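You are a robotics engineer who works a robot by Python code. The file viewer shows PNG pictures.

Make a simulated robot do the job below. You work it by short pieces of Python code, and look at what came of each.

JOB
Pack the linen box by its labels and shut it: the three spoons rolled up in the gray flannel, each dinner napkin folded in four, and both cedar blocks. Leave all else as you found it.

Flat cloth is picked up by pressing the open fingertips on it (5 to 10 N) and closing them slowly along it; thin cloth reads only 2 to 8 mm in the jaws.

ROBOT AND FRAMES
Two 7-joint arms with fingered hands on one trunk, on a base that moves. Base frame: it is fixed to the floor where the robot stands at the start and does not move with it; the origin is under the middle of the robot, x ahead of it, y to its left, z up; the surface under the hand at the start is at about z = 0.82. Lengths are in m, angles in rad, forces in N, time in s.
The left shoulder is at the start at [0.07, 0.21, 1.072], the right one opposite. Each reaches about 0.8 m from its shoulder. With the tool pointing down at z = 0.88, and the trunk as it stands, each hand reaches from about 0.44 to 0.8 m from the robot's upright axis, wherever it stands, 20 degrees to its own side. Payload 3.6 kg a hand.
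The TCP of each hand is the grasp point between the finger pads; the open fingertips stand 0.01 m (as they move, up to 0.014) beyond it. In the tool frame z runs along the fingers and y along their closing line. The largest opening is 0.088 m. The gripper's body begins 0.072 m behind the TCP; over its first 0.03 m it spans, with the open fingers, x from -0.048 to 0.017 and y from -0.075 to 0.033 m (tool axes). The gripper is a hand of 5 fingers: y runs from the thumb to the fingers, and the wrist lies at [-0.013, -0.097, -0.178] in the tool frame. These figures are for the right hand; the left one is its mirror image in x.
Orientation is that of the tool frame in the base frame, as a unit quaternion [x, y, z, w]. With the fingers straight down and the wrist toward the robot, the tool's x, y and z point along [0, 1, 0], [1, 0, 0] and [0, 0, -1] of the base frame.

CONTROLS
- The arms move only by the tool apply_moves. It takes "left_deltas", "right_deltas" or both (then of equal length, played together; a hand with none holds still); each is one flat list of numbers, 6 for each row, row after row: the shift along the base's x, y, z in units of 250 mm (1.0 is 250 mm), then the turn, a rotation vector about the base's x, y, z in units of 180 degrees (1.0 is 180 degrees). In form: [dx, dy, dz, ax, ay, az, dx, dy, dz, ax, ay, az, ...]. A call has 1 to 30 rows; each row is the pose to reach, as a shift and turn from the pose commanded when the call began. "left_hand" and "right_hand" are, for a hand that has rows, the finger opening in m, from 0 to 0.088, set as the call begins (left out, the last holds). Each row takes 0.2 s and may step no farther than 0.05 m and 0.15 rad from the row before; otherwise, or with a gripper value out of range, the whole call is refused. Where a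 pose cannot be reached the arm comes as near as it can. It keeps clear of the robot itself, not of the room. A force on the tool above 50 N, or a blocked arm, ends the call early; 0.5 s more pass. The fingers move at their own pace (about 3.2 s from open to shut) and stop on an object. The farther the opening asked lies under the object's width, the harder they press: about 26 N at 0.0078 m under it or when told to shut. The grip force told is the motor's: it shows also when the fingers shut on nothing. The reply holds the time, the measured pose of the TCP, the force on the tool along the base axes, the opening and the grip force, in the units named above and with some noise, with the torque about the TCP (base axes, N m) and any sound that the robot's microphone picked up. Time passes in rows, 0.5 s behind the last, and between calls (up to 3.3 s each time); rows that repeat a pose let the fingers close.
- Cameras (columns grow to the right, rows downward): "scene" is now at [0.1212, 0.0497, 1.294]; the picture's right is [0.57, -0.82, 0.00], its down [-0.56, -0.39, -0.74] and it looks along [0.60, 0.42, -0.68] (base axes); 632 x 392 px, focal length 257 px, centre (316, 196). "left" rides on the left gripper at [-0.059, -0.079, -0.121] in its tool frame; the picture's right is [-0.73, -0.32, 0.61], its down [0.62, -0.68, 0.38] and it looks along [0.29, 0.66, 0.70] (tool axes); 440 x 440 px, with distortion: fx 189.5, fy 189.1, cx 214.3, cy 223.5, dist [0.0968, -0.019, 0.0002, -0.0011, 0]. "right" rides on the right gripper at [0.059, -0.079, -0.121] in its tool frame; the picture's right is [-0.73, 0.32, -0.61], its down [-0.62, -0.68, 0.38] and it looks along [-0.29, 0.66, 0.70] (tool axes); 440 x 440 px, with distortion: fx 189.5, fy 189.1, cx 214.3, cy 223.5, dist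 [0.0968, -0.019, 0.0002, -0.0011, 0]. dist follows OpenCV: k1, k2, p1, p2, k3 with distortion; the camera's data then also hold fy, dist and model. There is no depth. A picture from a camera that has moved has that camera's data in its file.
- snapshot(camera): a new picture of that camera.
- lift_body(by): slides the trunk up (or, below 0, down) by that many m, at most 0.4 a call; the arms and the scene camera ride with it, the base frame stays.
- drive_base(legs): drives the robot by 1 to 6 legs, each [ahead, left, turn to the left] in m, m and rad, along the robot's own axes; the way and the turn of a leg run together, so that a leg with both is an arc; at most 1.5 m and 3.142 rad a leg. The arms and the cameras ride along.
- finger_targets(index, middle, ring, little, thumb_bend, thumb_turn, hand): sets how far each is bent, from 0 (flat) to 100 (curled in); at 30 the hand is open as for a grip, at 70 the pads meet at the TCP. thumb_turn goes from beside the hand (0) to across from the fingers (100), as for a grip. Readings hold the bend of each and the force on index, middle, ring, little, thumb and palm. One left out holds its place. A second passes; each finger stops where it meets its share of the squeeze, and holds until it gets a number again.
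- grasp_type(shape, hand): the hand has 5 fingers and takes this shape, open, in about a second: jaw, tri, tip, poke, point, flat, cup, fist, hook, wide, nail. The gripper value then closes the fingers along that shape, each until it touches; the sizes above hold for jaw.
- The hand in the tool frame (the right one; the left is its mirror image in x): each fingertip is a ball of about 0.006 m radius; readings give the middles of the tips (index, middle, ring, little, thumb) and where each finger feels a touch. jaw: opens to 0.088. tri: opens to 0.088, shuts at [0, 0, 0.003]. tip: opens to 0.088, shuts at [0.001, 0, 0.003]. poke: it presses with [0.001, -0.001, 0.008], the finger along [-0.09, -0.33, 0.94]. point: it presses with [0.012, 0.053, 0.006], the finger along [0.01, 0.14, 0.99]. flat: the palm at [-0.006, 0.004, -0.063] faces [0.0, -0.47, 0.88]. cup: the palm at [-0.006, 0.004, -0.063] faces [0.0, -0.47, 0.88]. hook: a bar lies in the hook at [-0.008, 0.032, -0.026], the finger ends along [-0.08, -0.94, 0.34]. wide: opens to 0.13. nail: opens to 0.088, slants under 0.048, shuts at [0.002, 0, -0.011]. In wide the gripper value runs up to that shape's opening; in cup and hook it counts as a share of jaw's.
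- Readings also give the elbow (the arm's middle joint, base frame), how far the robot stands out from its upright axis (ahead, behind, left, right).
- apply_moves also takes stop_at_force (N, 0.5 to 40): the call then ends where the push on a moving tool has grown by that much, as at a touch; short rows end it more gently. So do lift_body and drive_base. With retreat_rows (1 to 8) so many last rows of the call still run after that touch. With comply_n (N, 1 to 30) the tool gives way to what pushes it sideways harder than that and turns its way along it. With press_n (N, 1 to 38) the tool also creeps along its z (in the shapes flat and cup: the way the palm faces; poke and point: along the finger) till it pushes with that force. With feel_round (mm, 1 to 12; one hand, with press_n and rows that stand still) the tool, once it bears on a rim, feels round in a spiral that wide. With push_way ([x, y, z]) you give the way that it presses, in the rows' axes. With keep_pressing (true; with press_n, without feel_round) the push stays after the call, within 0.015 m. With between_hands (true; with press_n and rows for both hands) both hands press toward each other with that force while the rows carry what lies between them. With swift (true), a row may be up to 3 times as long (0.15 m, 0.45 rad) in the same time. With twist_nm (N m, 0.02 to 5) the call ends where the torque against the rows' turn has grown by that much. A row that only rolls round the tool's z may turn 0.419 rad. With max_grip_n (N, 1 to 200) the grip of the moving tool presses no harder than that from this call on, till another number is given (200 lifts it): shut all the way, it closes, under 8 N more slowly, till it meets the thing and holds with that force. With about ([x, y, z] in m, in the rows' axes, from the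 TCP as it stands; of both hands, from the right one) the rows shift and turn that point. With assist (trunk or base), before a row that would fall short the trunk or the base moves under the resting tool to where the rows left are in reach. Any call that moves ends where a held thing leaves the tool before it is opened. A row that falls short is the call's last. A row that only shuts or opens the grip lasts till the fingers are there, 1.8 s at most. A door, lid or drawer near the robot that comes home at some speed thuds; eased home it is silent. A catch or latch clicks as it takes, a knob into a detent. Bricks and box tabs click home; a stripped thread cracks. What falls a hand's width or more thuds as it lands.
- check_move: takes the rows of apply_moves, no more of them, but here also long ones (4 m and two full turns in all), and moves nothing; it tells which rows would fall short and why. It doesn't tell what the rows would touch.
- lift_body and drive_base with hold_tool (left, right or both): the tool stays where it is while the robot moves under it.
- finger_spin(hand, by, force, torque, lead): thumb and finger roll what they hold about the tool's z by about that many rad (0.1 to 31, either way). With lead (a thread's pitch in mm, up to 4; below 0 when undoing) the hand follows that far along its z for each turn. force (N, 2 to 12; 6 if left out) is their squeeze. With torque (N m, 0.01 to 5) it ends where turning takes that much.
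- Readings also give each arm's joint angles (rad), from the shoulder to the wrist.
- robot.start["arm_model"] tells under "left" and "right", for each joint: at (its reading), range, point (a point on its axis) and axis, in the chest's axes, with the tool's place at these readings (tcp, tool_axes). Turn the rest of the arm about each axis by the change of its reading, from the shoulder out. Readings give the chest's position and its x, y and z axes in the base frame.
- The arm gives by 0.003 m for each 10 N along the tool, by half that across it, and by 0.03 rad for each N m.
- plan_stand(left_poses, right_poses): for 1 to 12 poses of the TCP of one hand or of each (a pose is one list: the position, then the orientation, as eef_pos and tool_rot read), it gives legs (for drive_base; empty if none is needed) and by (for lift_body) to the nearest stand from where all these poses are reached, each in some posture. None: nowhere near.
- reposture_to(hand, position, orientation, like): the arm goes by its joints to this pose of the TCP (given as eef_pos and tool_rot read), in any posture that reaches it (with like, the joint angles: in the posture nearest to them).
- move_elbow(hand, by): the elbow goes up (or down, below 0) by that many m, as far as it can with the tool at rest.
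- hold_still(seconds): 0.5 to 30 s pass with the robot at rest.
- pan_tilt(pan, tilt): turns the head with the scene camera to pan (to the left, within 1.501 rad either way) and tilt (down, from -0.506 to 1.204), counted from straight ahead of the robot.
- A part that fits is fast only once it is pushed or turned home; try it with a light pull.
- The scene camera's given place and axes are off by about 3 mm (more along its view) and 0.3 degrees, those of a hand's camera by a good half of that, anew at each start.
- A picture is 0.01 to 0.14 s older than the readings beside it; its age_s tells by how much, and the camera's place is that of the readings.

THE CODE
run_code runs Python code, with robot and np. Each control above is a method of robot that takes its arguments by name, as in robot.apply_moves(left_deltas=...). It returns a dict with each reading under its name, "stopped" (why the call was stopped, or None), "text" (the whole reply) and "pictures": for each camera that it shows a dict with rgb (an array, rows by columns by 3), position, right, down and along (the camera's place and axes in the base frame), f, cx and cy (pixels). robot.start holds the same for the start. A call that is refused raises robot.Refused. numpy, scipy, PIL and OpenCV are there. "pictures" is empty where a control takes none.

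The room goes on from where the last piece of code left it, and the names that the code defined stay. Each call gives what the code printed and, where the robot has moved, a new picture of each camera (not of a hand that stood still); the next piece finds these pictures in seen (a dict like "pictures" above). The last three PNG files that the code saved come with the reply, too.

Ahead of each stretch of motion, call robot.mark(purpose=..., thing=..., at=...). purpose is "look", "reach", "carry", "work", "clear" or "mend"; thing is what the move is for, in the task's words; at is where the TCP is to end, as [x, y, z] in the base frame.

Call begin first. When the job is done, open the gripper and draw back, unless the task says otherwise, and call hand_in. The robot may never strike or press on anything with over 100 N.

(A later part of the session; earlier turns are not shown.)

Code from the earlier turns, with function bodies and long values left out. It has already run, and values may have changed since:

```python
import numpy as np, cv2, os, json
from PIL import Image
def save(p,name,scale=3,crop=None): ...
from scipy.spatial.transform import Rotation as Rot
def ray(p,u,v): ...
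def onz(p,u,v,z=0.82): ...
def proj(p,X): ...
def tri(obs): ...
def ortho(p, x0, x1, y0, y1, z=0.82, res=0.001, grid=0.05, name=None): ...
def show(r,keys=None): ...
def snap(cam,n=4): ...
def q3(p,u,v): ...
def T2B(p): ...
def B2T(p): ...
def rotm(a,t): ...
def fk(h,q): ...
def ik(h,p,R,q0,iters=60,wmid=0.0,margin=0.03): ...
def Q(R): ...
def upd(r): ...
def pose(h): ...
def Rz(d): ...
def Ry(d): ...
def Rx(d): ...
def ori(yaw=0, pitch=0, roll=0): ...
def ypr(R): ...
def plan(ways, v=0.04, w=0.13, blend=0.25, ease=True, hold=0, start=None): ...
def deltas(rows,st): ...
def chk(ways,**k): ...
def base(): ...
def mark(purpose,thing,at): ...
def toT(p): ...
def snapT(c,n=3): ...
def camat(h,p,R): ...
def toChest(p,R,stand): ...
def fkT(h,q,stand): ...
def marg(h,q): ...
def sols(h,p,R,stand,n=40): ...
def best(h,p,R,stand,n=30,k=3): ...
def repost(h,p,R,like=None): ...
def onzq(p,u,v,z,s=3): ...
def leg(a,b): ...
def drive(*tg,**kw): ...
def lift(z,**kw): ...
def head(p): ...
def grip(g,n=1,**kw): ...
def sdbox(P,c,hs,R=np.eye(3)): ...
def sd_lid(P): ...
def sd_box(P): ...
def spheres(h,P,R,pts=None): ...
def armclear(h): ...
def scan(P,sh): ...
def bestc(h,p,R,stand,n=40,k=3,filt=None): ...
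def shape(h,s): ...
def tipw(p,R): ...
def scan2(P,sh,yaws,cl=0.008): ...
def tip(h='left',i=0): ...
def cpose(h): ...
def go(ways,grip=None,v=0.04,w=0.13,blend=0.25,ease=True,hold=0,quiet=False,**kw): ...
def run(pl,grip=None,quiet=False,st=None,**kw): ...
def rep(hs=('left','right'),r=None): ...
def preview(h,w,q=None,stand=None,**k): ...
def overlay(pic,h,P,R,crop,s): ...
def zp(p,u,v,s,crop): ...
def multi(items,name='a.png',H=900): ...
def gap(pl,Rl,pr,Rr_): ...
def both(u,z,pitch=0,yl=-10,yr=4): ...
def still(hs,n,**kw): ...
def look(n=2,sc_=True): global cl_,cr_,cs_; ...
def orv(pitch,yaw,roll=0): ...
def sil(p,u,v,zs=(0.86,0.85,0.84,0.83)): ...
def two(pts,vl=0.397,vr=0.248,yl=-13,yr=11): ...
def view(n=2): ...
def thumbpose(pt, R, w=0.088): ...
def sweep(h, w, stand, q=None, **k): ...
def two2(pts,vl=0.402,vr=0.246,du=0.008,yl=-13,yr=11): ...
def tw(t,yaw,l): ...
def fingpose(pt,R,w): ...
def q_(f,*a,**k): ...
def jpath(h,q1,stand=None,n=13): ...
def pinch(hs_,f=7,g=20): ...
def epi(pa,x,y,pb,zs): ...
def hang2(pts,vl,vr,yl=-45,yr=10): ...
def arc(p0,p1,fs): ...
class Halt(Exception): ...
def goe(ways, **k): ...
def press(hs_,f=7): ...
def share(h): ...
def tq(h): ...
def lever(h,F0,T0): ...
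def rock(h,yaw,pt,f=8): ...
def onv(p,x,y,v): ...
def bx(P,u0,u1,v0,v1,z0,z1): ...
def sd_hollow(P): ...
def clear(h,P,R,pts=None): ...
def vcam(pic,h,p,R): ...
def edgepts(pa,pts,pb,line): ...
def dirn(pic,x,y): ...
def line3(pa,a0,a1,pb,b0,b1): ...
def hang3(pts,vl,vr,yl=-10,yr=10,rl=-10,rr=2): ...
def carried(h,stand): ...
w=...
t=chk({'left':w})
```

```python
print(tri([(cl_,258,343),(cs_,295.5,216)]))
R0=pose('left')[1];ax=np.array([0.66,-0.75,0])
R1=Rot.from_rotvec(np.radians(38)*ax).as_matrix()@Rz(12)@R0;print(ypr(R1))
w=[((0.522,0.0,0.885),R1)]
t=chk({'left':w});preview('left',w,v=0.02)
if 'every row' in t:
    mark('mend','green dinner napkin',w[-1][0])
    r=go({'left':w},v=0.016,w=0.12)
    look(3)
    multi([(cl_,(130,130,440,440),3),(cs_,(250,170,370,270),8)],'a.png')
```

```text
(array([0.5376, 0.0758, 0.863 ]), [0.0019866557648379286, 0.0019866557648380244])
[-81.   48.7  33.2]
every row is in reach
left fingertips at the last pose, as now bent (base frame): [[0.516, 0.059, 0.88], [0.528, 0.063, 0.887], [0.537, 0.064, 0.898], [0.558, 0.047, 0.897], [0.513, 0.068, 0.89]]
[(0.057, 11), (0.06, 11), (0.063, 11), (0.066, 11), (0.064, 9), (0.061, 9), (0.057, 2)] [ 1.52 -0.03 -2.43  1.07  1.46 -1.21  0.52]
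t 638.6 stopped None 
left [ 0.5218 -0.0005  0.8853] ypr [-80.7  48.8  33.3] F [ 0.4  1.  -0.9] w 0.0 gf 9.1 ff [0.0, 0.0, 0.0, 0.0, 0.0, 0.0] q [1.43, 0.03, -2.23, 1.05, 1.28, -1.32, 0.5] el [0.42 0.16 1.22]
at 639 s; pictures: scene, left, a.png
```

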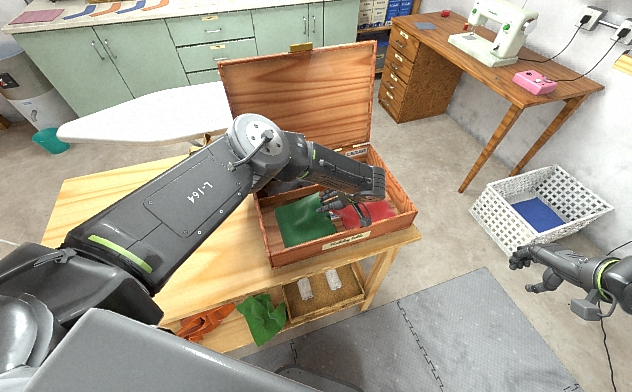

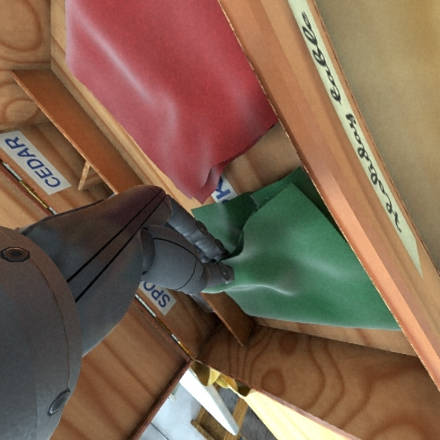

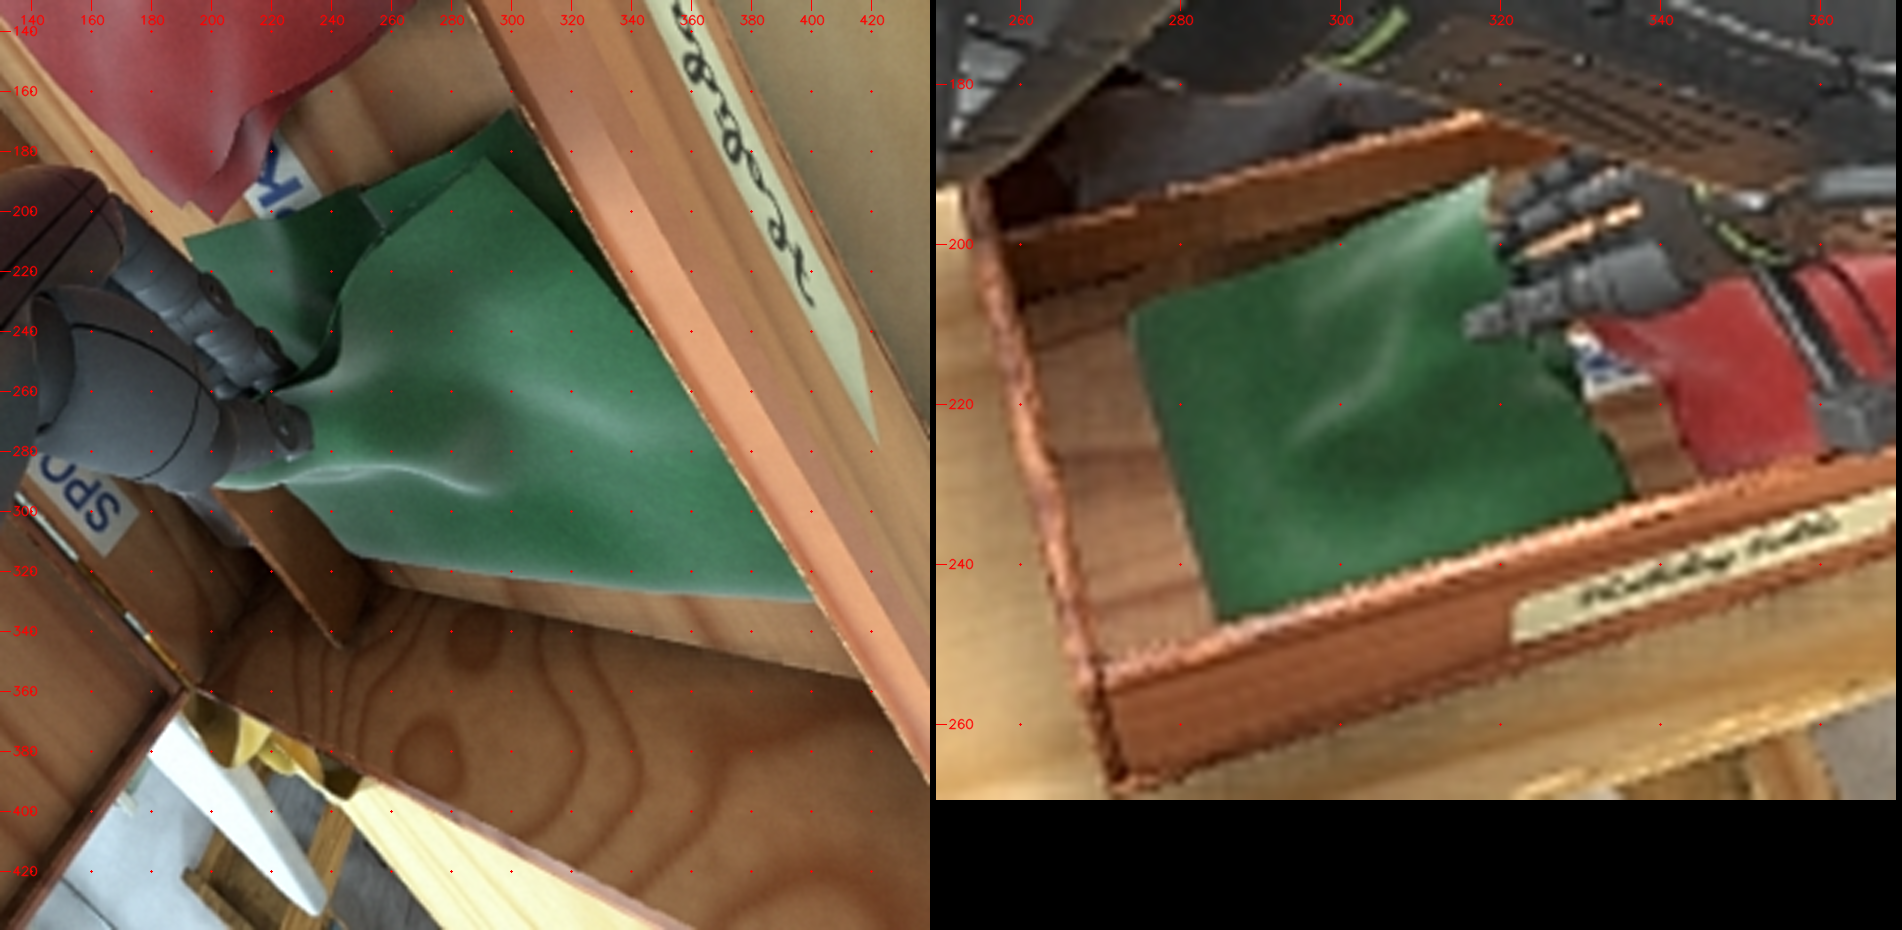

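```python
w=[((0.527,-0.009,0.858),ori(-88,38,6))]
t=chk({'left':w});preview('left',w,v=0.02)
if 'every row' in t:
    mark('work','green dinner napkin',w[-1][0])
    r=go({'left':w},v=0.012,w=0.09)
    look(4)
    a=ortho(cl_,0.40,0.66,-0.10,0.20,z=0.835,res=0.0004,grid=0.02);b=ortho(cs_,0.40,0.66,-0.10,0.20,z=0.835,res=0.0004,grid=0.02)
    Image.fromarray(np.hstack([a,b])).save('b.png')
```

```text
every row is in reach
left fingertips at the last pose, as now bent (base frame): [[0.52, 0.051, 0.854], [0.534, 0.053, 0.854], [0.547, 0.055, 0.861], [0.563, 0.033, 0.856], [0.523, 0.062, 0.861]]
[(0.06, 2), (0.064, 9), (0.065, 11), (0.061, 11), (0.058, 11), (0.057, 11)] [ 1.36  0.23 -2.01  0.99  1.54 -1.05 -0.07]
t 640.7 stopped None 
left [ 0.5279 -0.0094  0.8578] ypr [-87.8  38.    6.3] F [0.  0.4 0.1] w 0.0 gf 9.6 ff [0.1, 0.0, 0.0, 0.0, 0.1, 0.1] q [1.34, 0.22, -1.99, 0.98, 1.51, -1.06, -0.06] el [0.45 0.21 1.2 ]
at 641 s; pictures: scene, left, b.png
```

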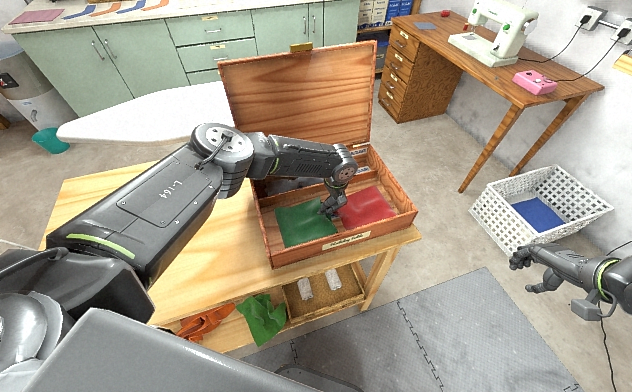

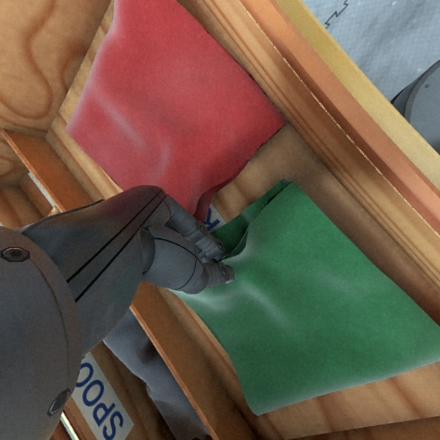

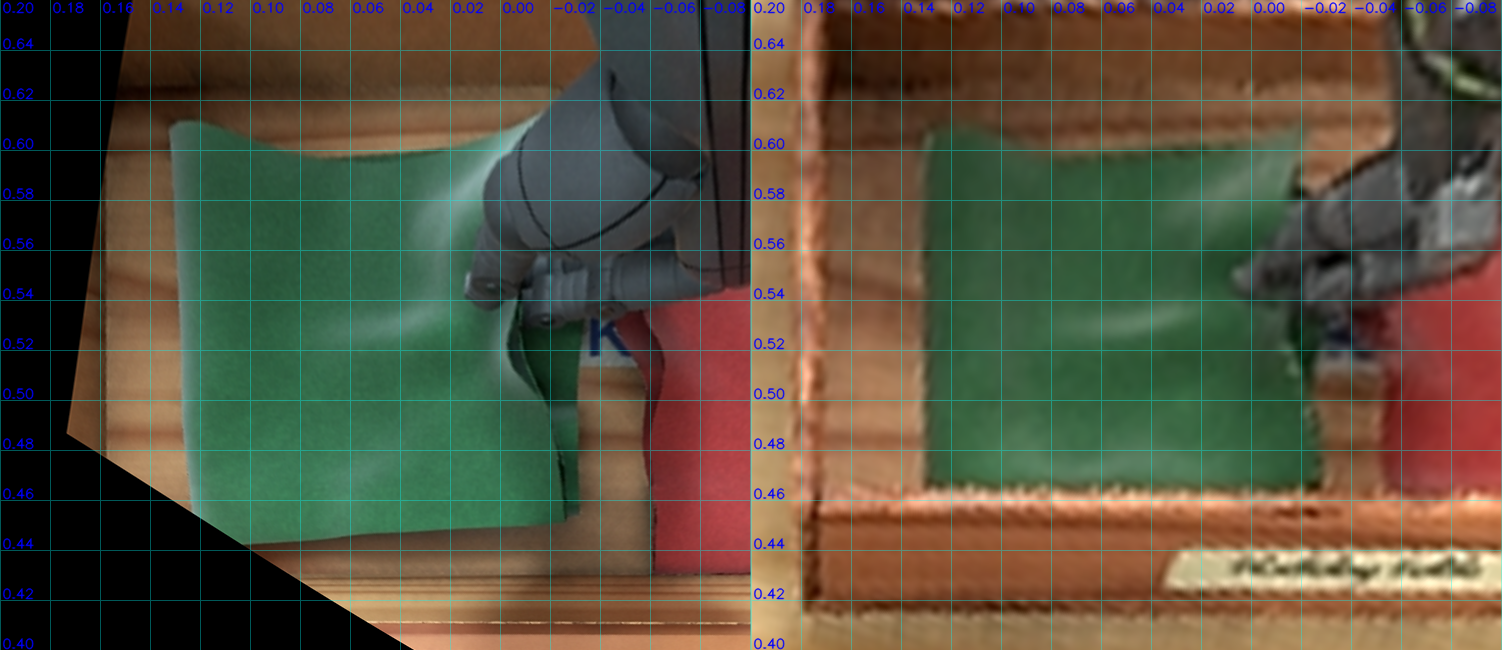

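```python
p,R=pose('left')
w=[(p+[0,-0.001,0.002],ori(-88,34,4)),((0.528,-0.034,0.862),ori(-88,28,2)),((0.525,-0.042,0.91),ori(-80,18)),((0.51,0.0,1.02),ori(-60,0))]
t=chk({'left':w})
mark('clear','green dinner napkin',w[-1][0])
r=go({'left':w},grip={'left':0.028},v=[0.0008,0.008,0.02,0.035],w=[0.025,0.05,0.09,0.12])
look(4)
a=ortho(cl_,0.40,0.66,-0.25,0.18,z=0.835,res=0.0005,grid=0.02);b=ortho(cs_,0.40,0.66,-0.25,0.18,z=0.835,res=0.0005,grid=0.02)
Image.fromarray(np.hstack([a,b])).save('b.png')
```

```text
every row is in reach
left fingertips at the last pose, as now bent (base frame): [[0.502, 0.054, 1.017], [0.514, 0.062, 1.016], [0.524, 0.072, 1.02], [0.547, 0.062, 1.03], [0.499, 0.067, 1.016]]
t 643.9 stopped None 
left [0.5095 0.0006 1.0203] ypr [-60.1  -0.    0.1] F [ 0.4 -0.1  0. ] w 0.0291 gf 0.0 ff [0.0, 0.0, 0.1, 0.0, 0.0, 0.0] q [1.59, 0.81, -1.86, 1.93, 0.94, -0.86, 0.96] el [0.49 0.37 1.27]
at 644 s; pictures: scene, left, b.png
```

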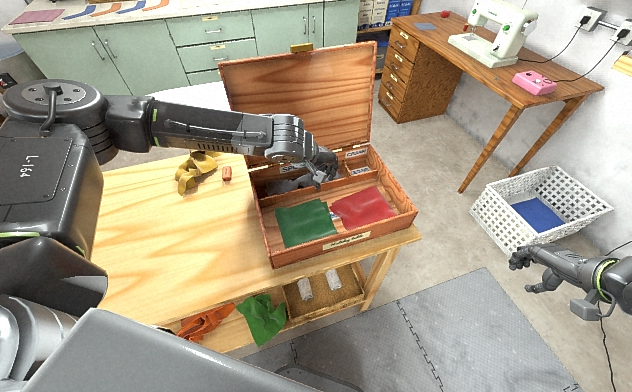

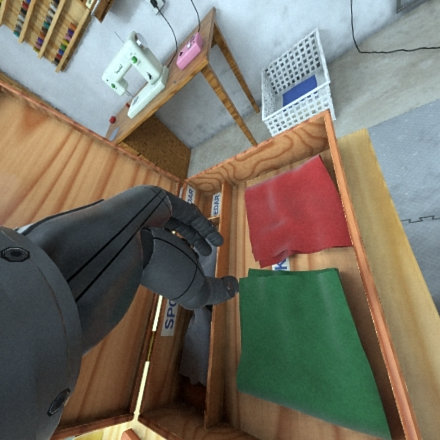

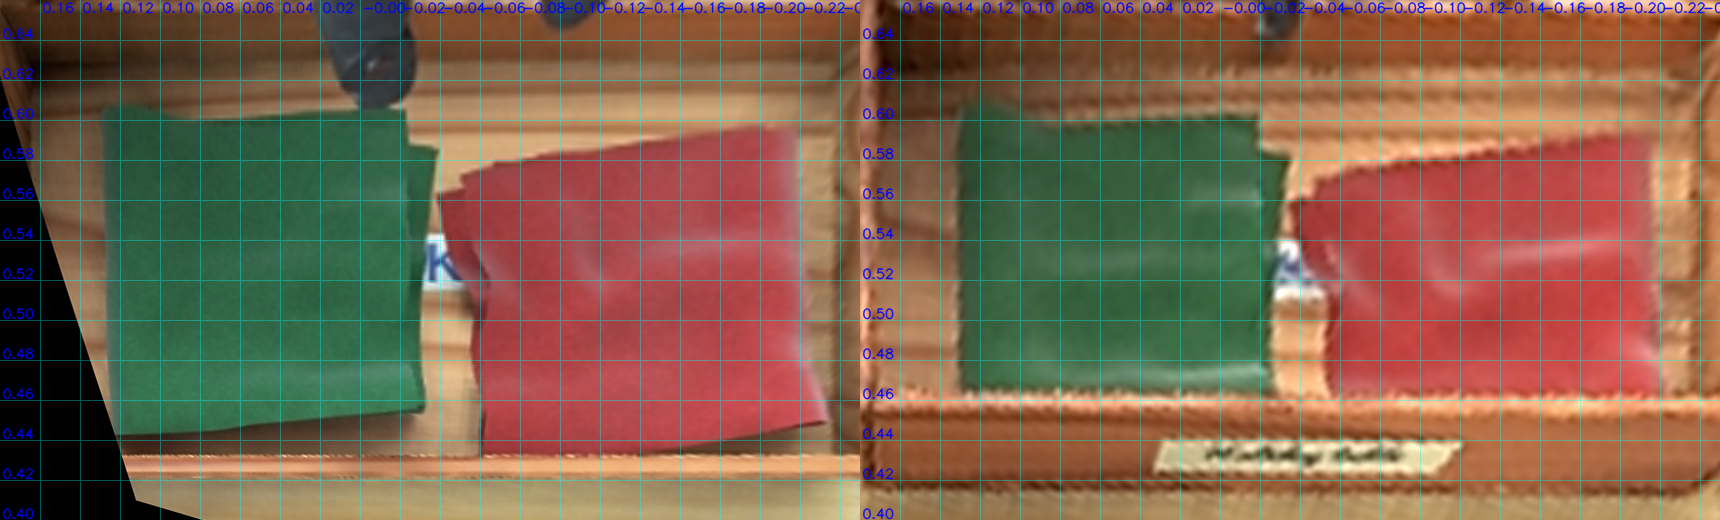

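```python
mark('reach','yellow dinner napkin',(0.63,0.62,1.02))
r=drive((0.03,0.38,0),(0.11,0.49,0))
head((0.82,0.38,0.82))
look(8)
a=ortho(cs_,0.70,1.02,0.2,0.50,z=0.84,res=0.0004,grid=0.02)
Image.fromarray(a).save('b.png')
c=np.array([[0.85,0.35,0.85]]);print(proj(cs_,c),proj(cl_,c),proj(cr_,c))
def crp(p,c,r):
    x,y=proj(p,np.array([c]))[0];H,W=p['rgb'].shape[:2];return (int(max(0,x-r)),int(max(0,y-r)),int(min(W,x+r)),int(min(H,y+r)))
multi([(cs_,crp(cs_,c[0],40),10),(cl_,crp(cl_,c[0],50),8)],'a.png')
```

```text
t 647.7 stopped None 
left [0.6393 0.6205 1.0207] ypr [-24.1  -0.1  -0.1] F [-0.2 -0.2  0.4] w 0.0291 gf 0.0 ff [0.0, 0.0, 0.0, 0.0, 0.0, 0.0] q [1.58, 0.81, -1.86, 1.92, 0.94, -0.85, 0.96] el [0.4  0.91 1.27]
right [0.5349 0.1881 1.0002] ypr [24.9  0.2  0.1] F [0.6 0.3 0.4] w 0.0297 gf 0.0 ff [0.0, 0.0, 0.0, 0.0, 0.1, 0.1] q [1.69, 1.53, -2.07, 2.19, 1.09, -0.65, 0.43] el [ 0.22 -0.02  1.27]
base [0.105 0.495 0.547 1.283]
[[322.0088 187.8721]] [[273.2865 126.3719]] [[217.2741 159.9663]]
at 649 s; pictures: scene, right, left, b.png, a.png
```

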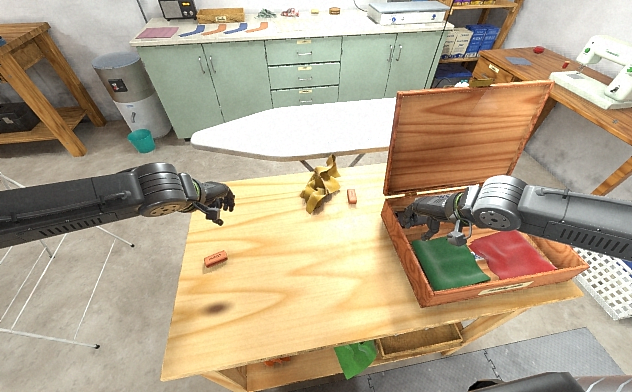

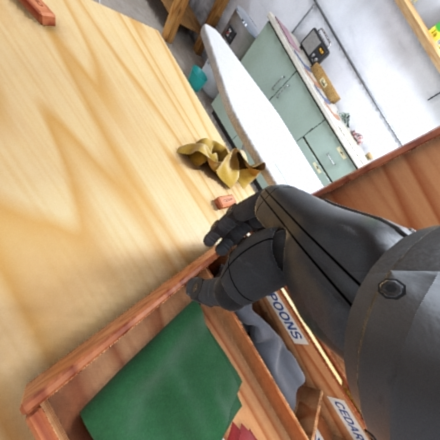

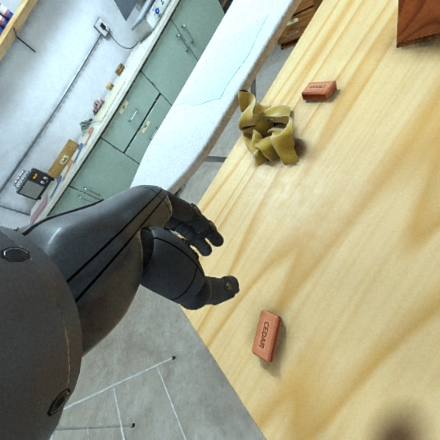

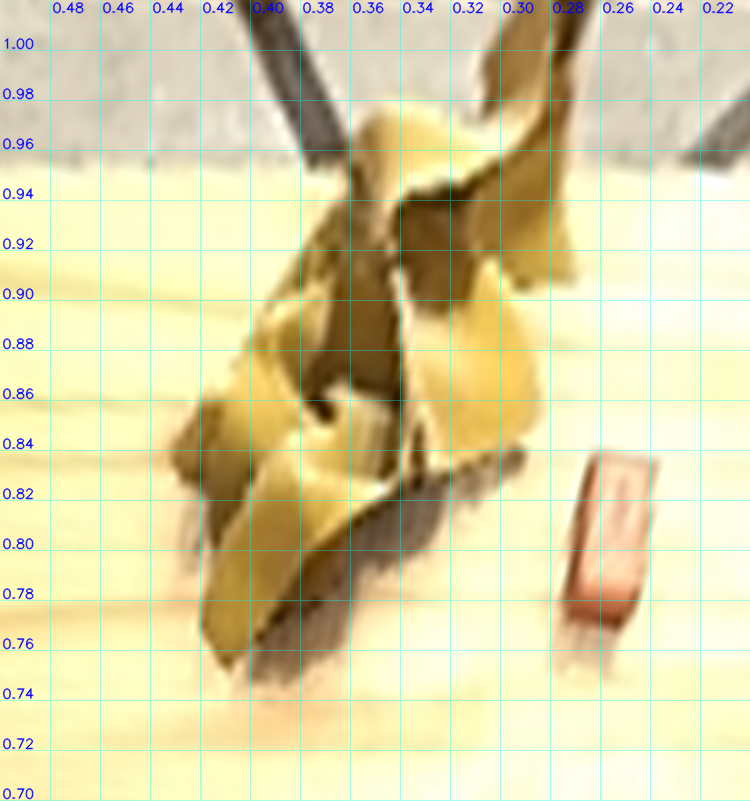

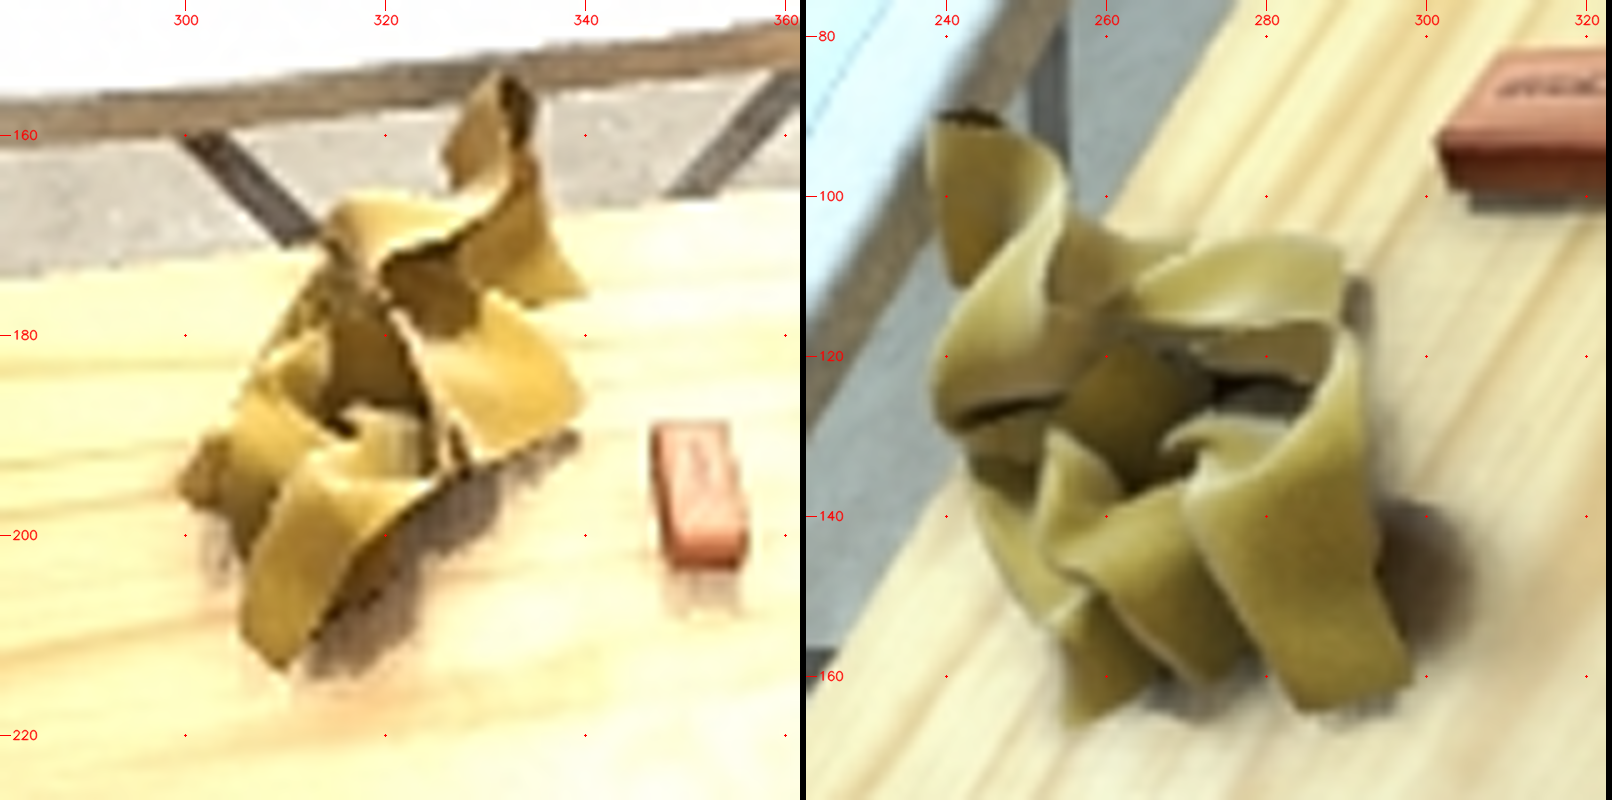

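```python
print(tri([(cs_,310,213),(cl_,298,161)]),tri([(cs_,306,210),(cl_,284,164)]),tri([(cs_,299.5,195),(cl_,255,165.5)]))
w=[((0.60,0.28,0.97),ori(25,-8)),((0.70,0.385,0.885),ori(18,-18))]
t=chk({'right':w});preview('right',w)
if 'every row' in t:
    mark('reach','yellow dinner napkin',w[-1][0])
    r=goe({'right':w},v=0.035)
    look(8)
    multi([(cr_,(80,90,300,310),4.6)],'a.png')
```

```text
(array([0.7656, 0.4066, 0.8251]), [0.0008589018141759424, 0.0008589018141760096]) (array([0.788 , 0.4169, 0.822 ]), [0.0029710853299507152, 0.002971085329950701]) (array([0.8611, 0.4296, 0.8194]), [0.002017519713546328, 0.0020175197135465957])
every row is in reach
right fingertips at the last pose, as now bent (base frame): [[0.669, 0.475, 0.889], [0.675, 0.462, 0.889], [0.68, 0.449, 0.892], [0.684, 0.437, 0.902], [0.634, 0.453, 0.875]]
[(0.089, 12), (0.089, 12), (0.097, 12), (0.109, 12), (0.123, 12), (0.132, 11), (0.138, 6), (0.141, 20), (0.138, 19)] [ 1.11  0.66 -1.75  1.56  0.05 -0.63  1.5 ]
t 652.3 stopped None 
right [0.6997 0.3849 0.8846] ypr [ 18.2 -18.    0.1] F [ 0.9 -0.   0.9] w 0.0297 gf 0.0 ff [0.1, 0.1, 0.0, 0.1, 0.0, 0.0] q [1.08, 0.68, -1.72, 1.58, 0.03, -0.64, 1.49] el [0.4  0.12 1.15]
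at 652 s; pictures: scene, right, a.png
```

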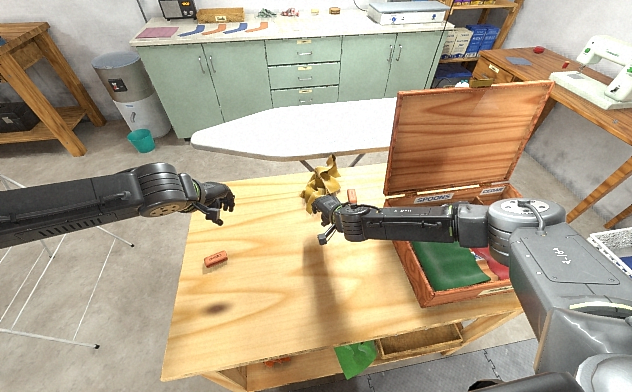

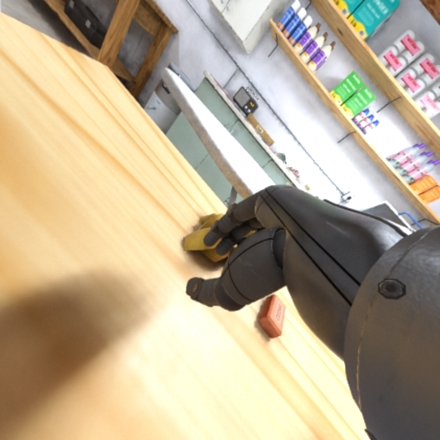

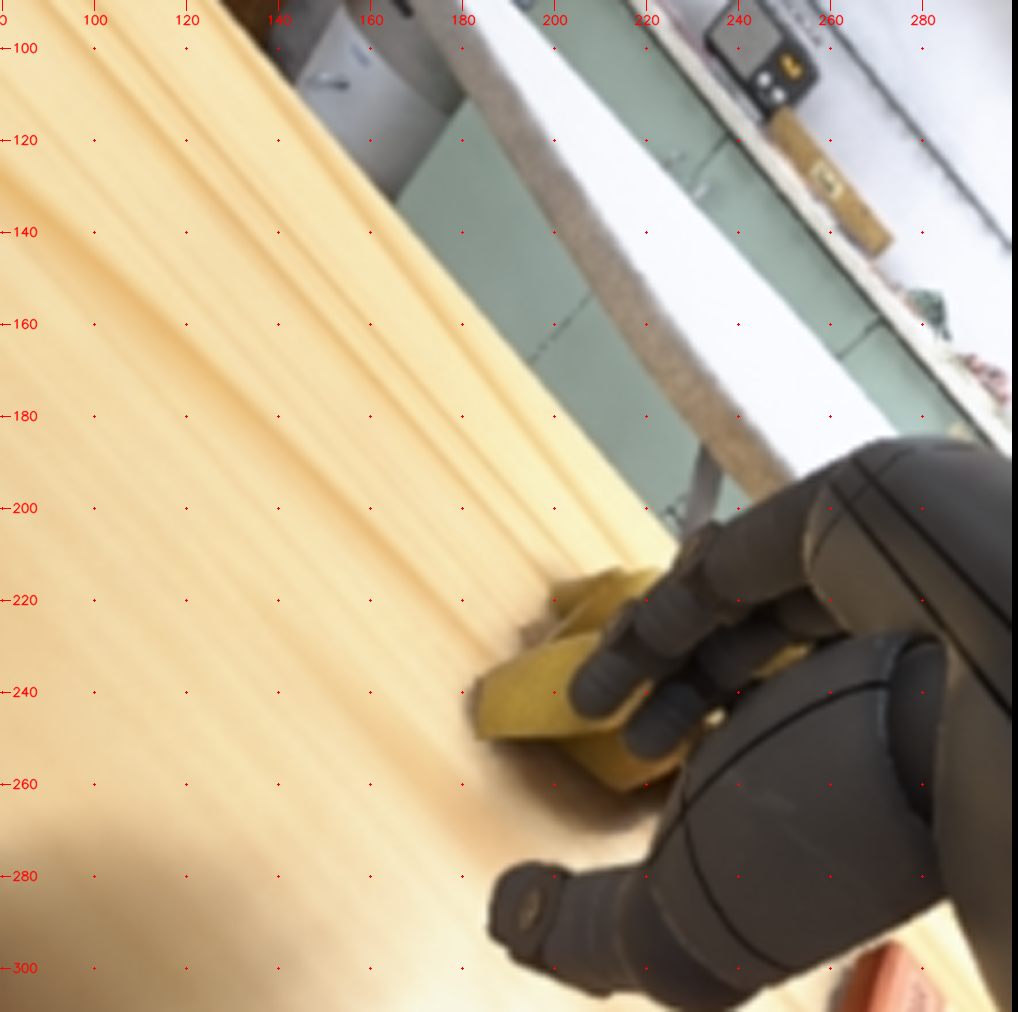

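```python
T,e=tri([(cs_,310,213),(cl_,298,161),(cr_,183,250)]);print(T,e, tri([(cs_,306,210),(cl_,284,164),(cr_,184,237)]))
print(onz(cr_,215,262,0.823),onz(cr_,215,262,0.835))
Rg=ori(-8,-2);Pg=np.array([0.793,0.400,0.835])
w=[((0.76,0.397,0.895),ori(5,-8)),(Pg+[-0.002,0,0.045],Rg),(Pg,Rg)]
t=chk({'right':w});preview('right',w)
```

```text
[0.7702 0.4042 0.818 ] [0.0027375730105102056, 0.0011530462943259356, 0.0019058384162760475] (array([0.7915, 0.4159, 0.8167]), [0.002378076514439577, 0.0038968459908914786, 0.0016489251158891135])
[0.7968 0.3608 0.823 ] [0.7795 0.3643 0.835 ]
every row is in reach
right fingertips at the last pose, as now bent (base frame): [[0.764, 0.492, 0.833], [0.764, 0.478, 0.833], [0.764, 0.464, 0.836], [0.764, 0.451, 0.846], [0.721, 0.488, 0.832]]
[(0.147, 19), (0.167, 6), (0.171, 6), (0.175, 6), (0.178, 8), (0.181, 8), (0.181, 0)] [ 1.13  0.06 -1.75  0.52  0.81 -0.65  1.14]
at 652 s; pictures: scene
```

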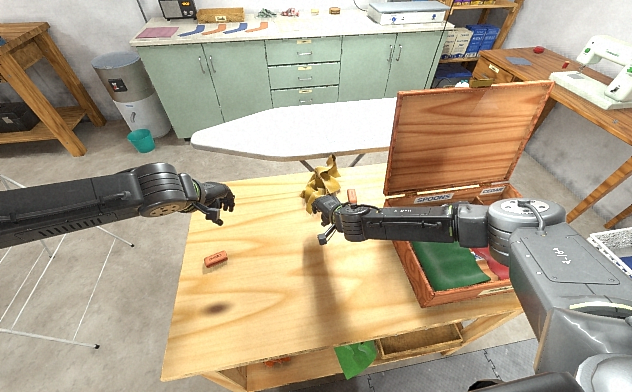

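```python
mark('reach','yellow dinner napkin',Pg)
r=goe({'right':w[:2]},v=0.025)
look(4)
multi([(cr_,(100,140,300,340),4.6)],'a.png')
```

```text
t 654.1 stopped None 
right [0.7916 0.3999 0.8804] ypr [-8.2 -1.9  0. ] F [0.4 0.4 0.4] w 0.0297 gf 0.0 ff [0.1, 0.1, 0.0, 0.0, 0.0, 0.0] q [1.22, 0.23, -1.72, 0.88, 0.73, -0.83, 1.26] el [0.46 0.25 1.17]
at 654 s; pictures: scene, right, a.png
```

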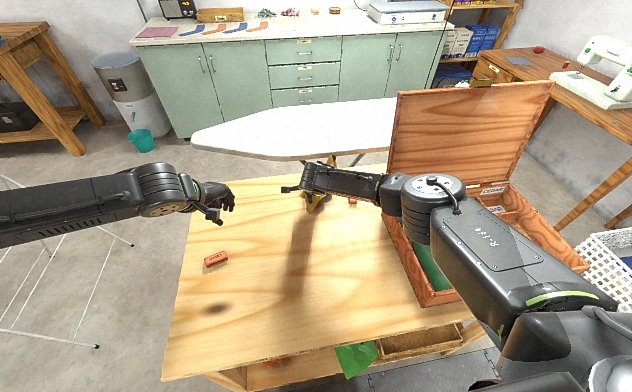

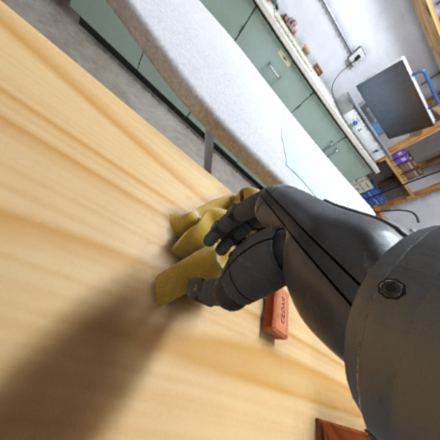

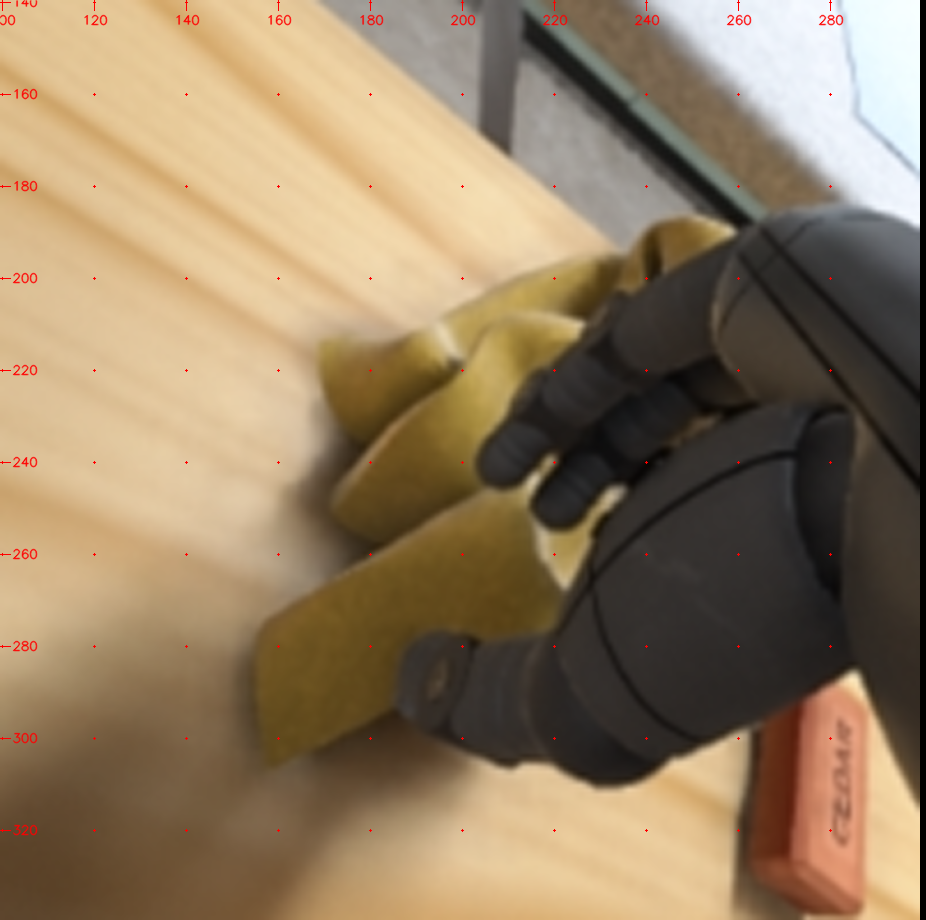

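```python
Rg=ori(-16,-2);Pg=np.array([0.791,0.397,0.836])
t=chk({'right':[(Pg,Rg)]})
if 'every row' in t:
    r=goe({'right':[(Pg,Rg)]},v=0.01,w=0.04)
    look(2);multi([(cr_,(100,140,300,340),4.6)],'b.png')
    mark('work','yellow dinner napkin',Pg)
    r=pinch('right',f=7,g=12)
    look(3);multi([(cr_,(100,140,300,340),4.6)],'a.png')
```

```text
every row is in reach
right fingertips at the last pose, as now bent (base frame): [[0.762, 0.486, 0.834], [0.76, 0.472, 0.834], [0.759, 0.458, 0.837], [0.757, 0.445, 0.847], [0.719, 0.488, 0.832]]
t 655.7 stopped None 
right [0.7915 0.3976 0.8357] ypr [-15.8  -1.9  -0.1] F [0.5 0.  1. ] w 0.0297 gf 0.0 ff [0.1, 0.0, 0.1, 0.0, 0.1, 0.0] q [1.12, 0.08, -1.7, 0.6, 0.69, -0.78, 1.33] el [0.46 0.29 1.14]
t 657.7 stopped None 
right [0.7911 0.3975 0.8306] ypr [-15.8  -1.9  -0.1] F [ 1.2 -0.   6.4] w 0.0302 gf 0.0 ff [0.0, 0.0, 0.0, 0.0, 4.6, 0.1] q [1.11, 0.06, -1.7, 0.55, 0.69, -0.76, 1.31] el [0.45 0.3  1.14]
t 660.2 stopped None 
right [0.7917 0.3981 0.83  ] ypr [-15.7  -2.   -0.1] F [ 0.2 -0.4  5.8] w 0.0 gf 12.1 ff [0.0, 0.0, 0.0, 0.0, 0.0, 0.0] q [1.1, 0.05, -1.7, 0.53, 0.69, -0.75, 1.31] el [0.45 0.3  1.14]
at 660 s; pictures: scene, right, b.png, a.png
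```

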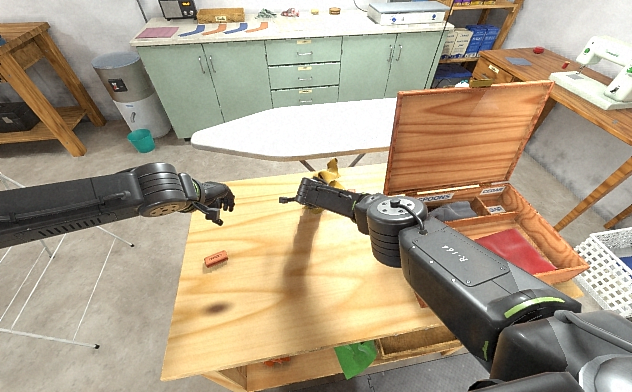

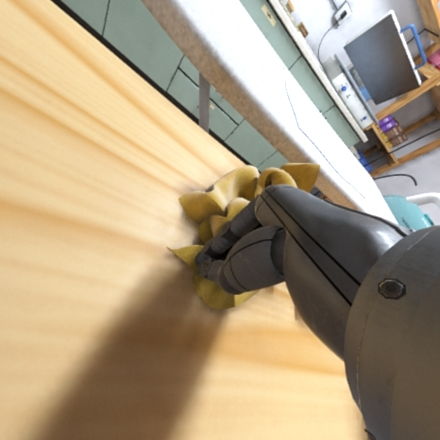

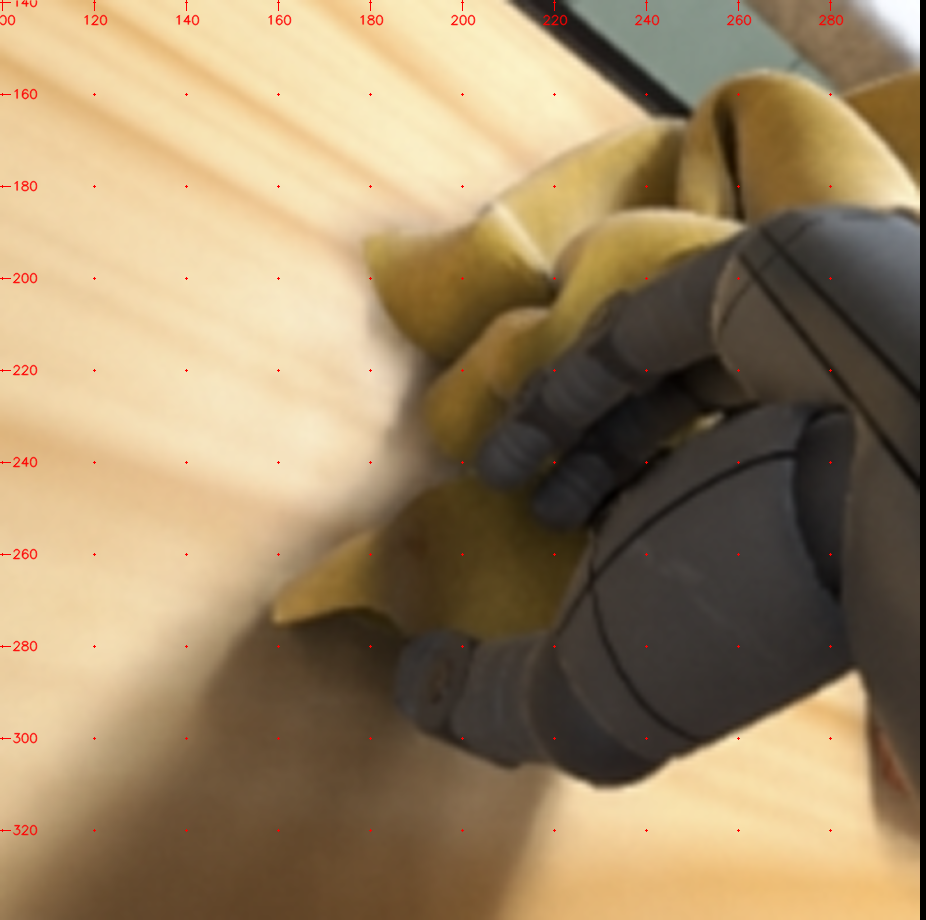

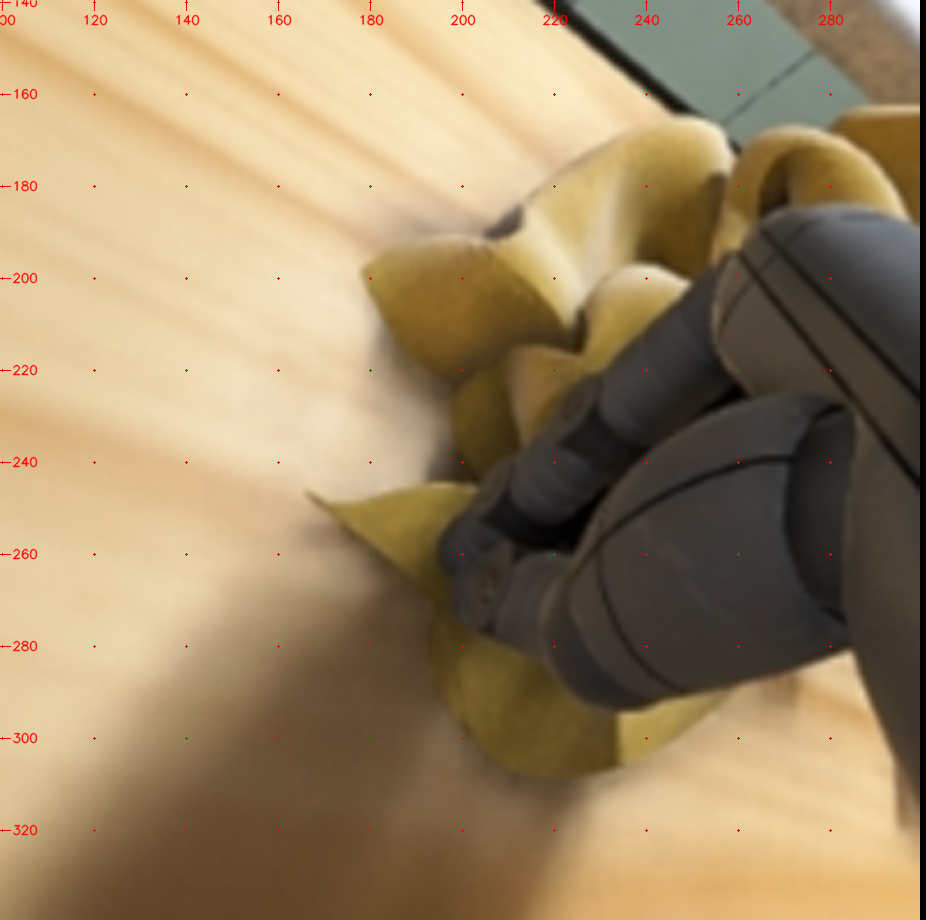

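```python
mark('carry','yellow dinner napkin',(0.62,0.50,1.245))
r=go({'right':[((0.79,0.399,0.875),Rg)]},v=0.012)
look(3);multi([(cr_,(100,140,300,340),4.6),(cl_,crp(cl_,(0.82,0.38,0.85),55),8)],'a.png')
```

```text
t 661.7 stopped None 
right [0.79   0.3986 0.875 ] ypr [-16.3  -1.9  -0.2] F [0.6 0.3 0.3] w 0.0 gf 3.1 ff [0.1, 0.0, 0.0, 0.1, 0.0, 0.0] q [1.18, 0.18, -1.68, 0.83, 0.66, -0.92, 1.37] el [0.46 0.26 1.16]
at 662 s; pictures: scene, right, a.png
```

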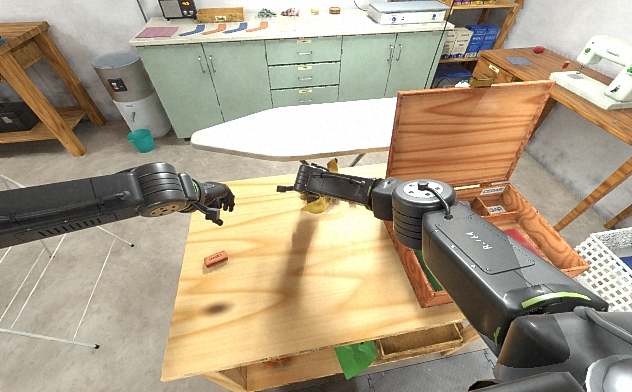

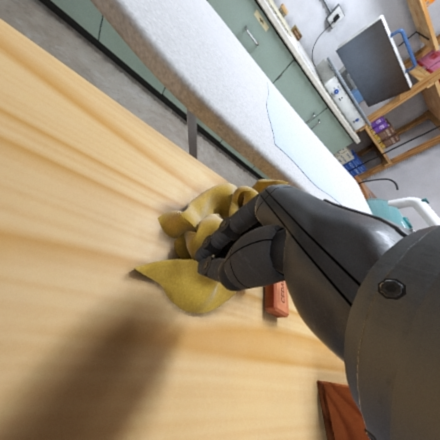

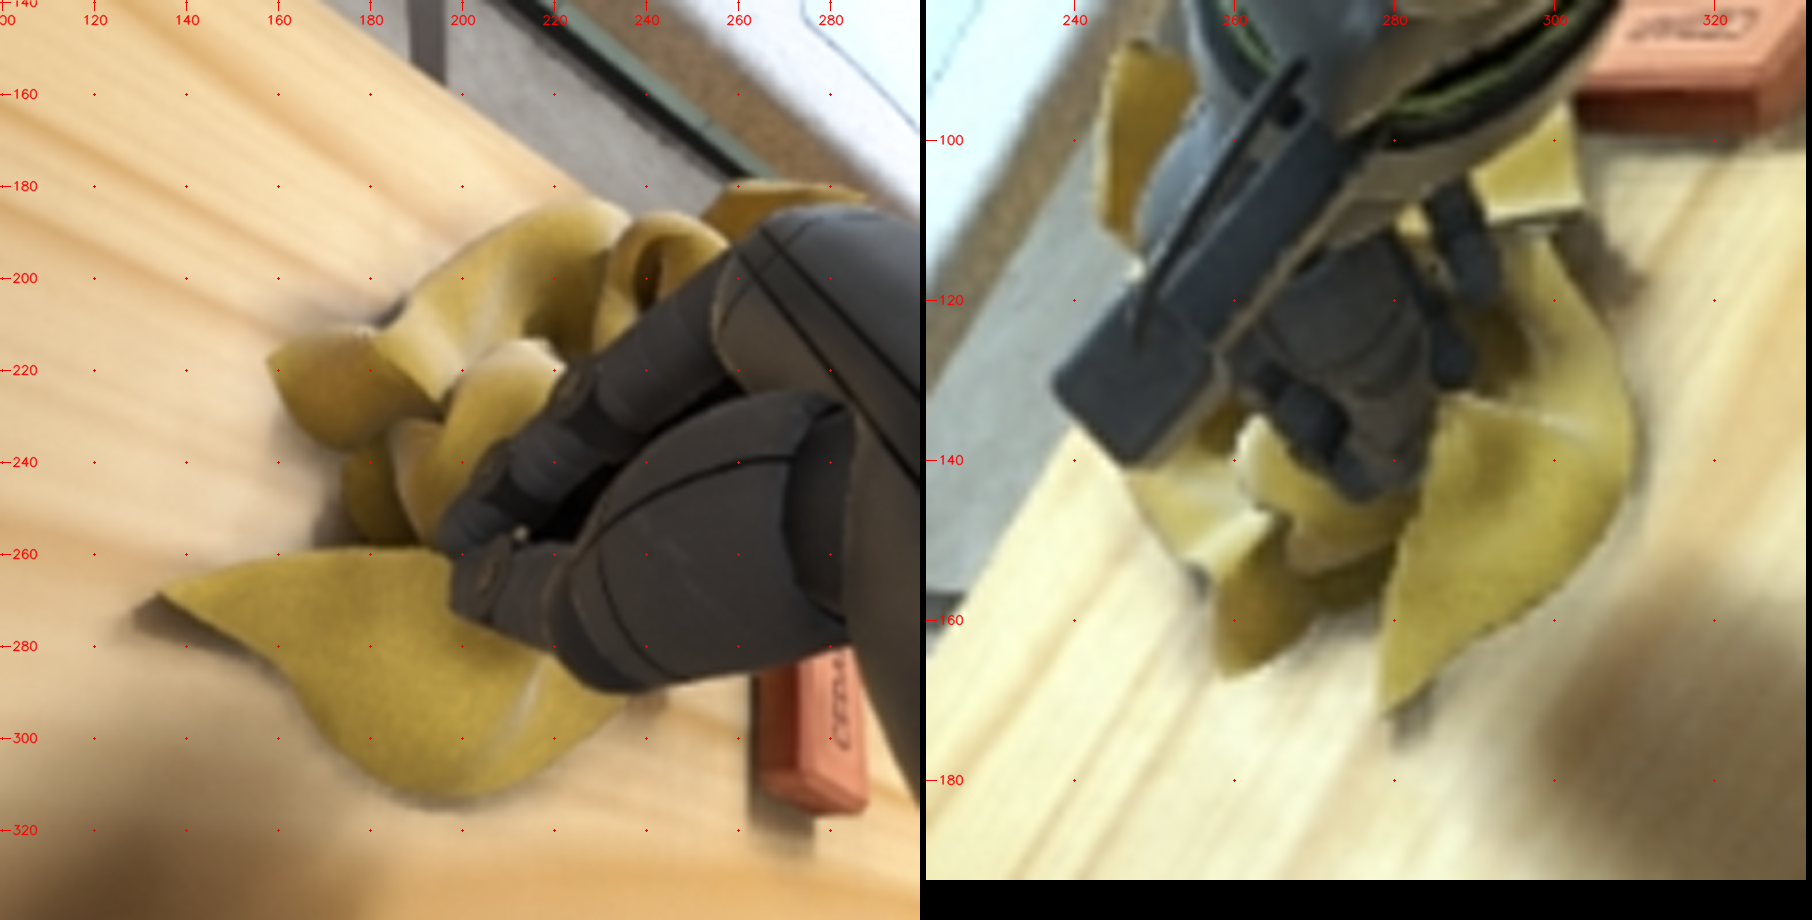

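```python
look(6)
T,e=tri([(cr_,134,268),(cl_,279,172)]);print(T,e)
a=ortho(cr_,0.72,0.90,0.30,0.48,z=0.828,res=0.00025,grid=0.02);b=ortho(cl_,0.72,0.90,0.30,0.48,z=0.828,res=0.00025,grid=0.02)
Image.fromarray(np.hstack([a,b])).save('a.png')
print(tri([(cr_,196,260),(cl_,285,135)]))
multi([(cs_,(290,170,360,225),12)],'b.png')
```

```text
[0.782  0.4417 0.8345] [0.0005020509145616111, 0.0005020509145616809]
(array([0.7826, 0.4034, 0.8795]), [0.008341022951408116, 0.008341022951408188])
at 662 s; pictures: a.png, b.png
```

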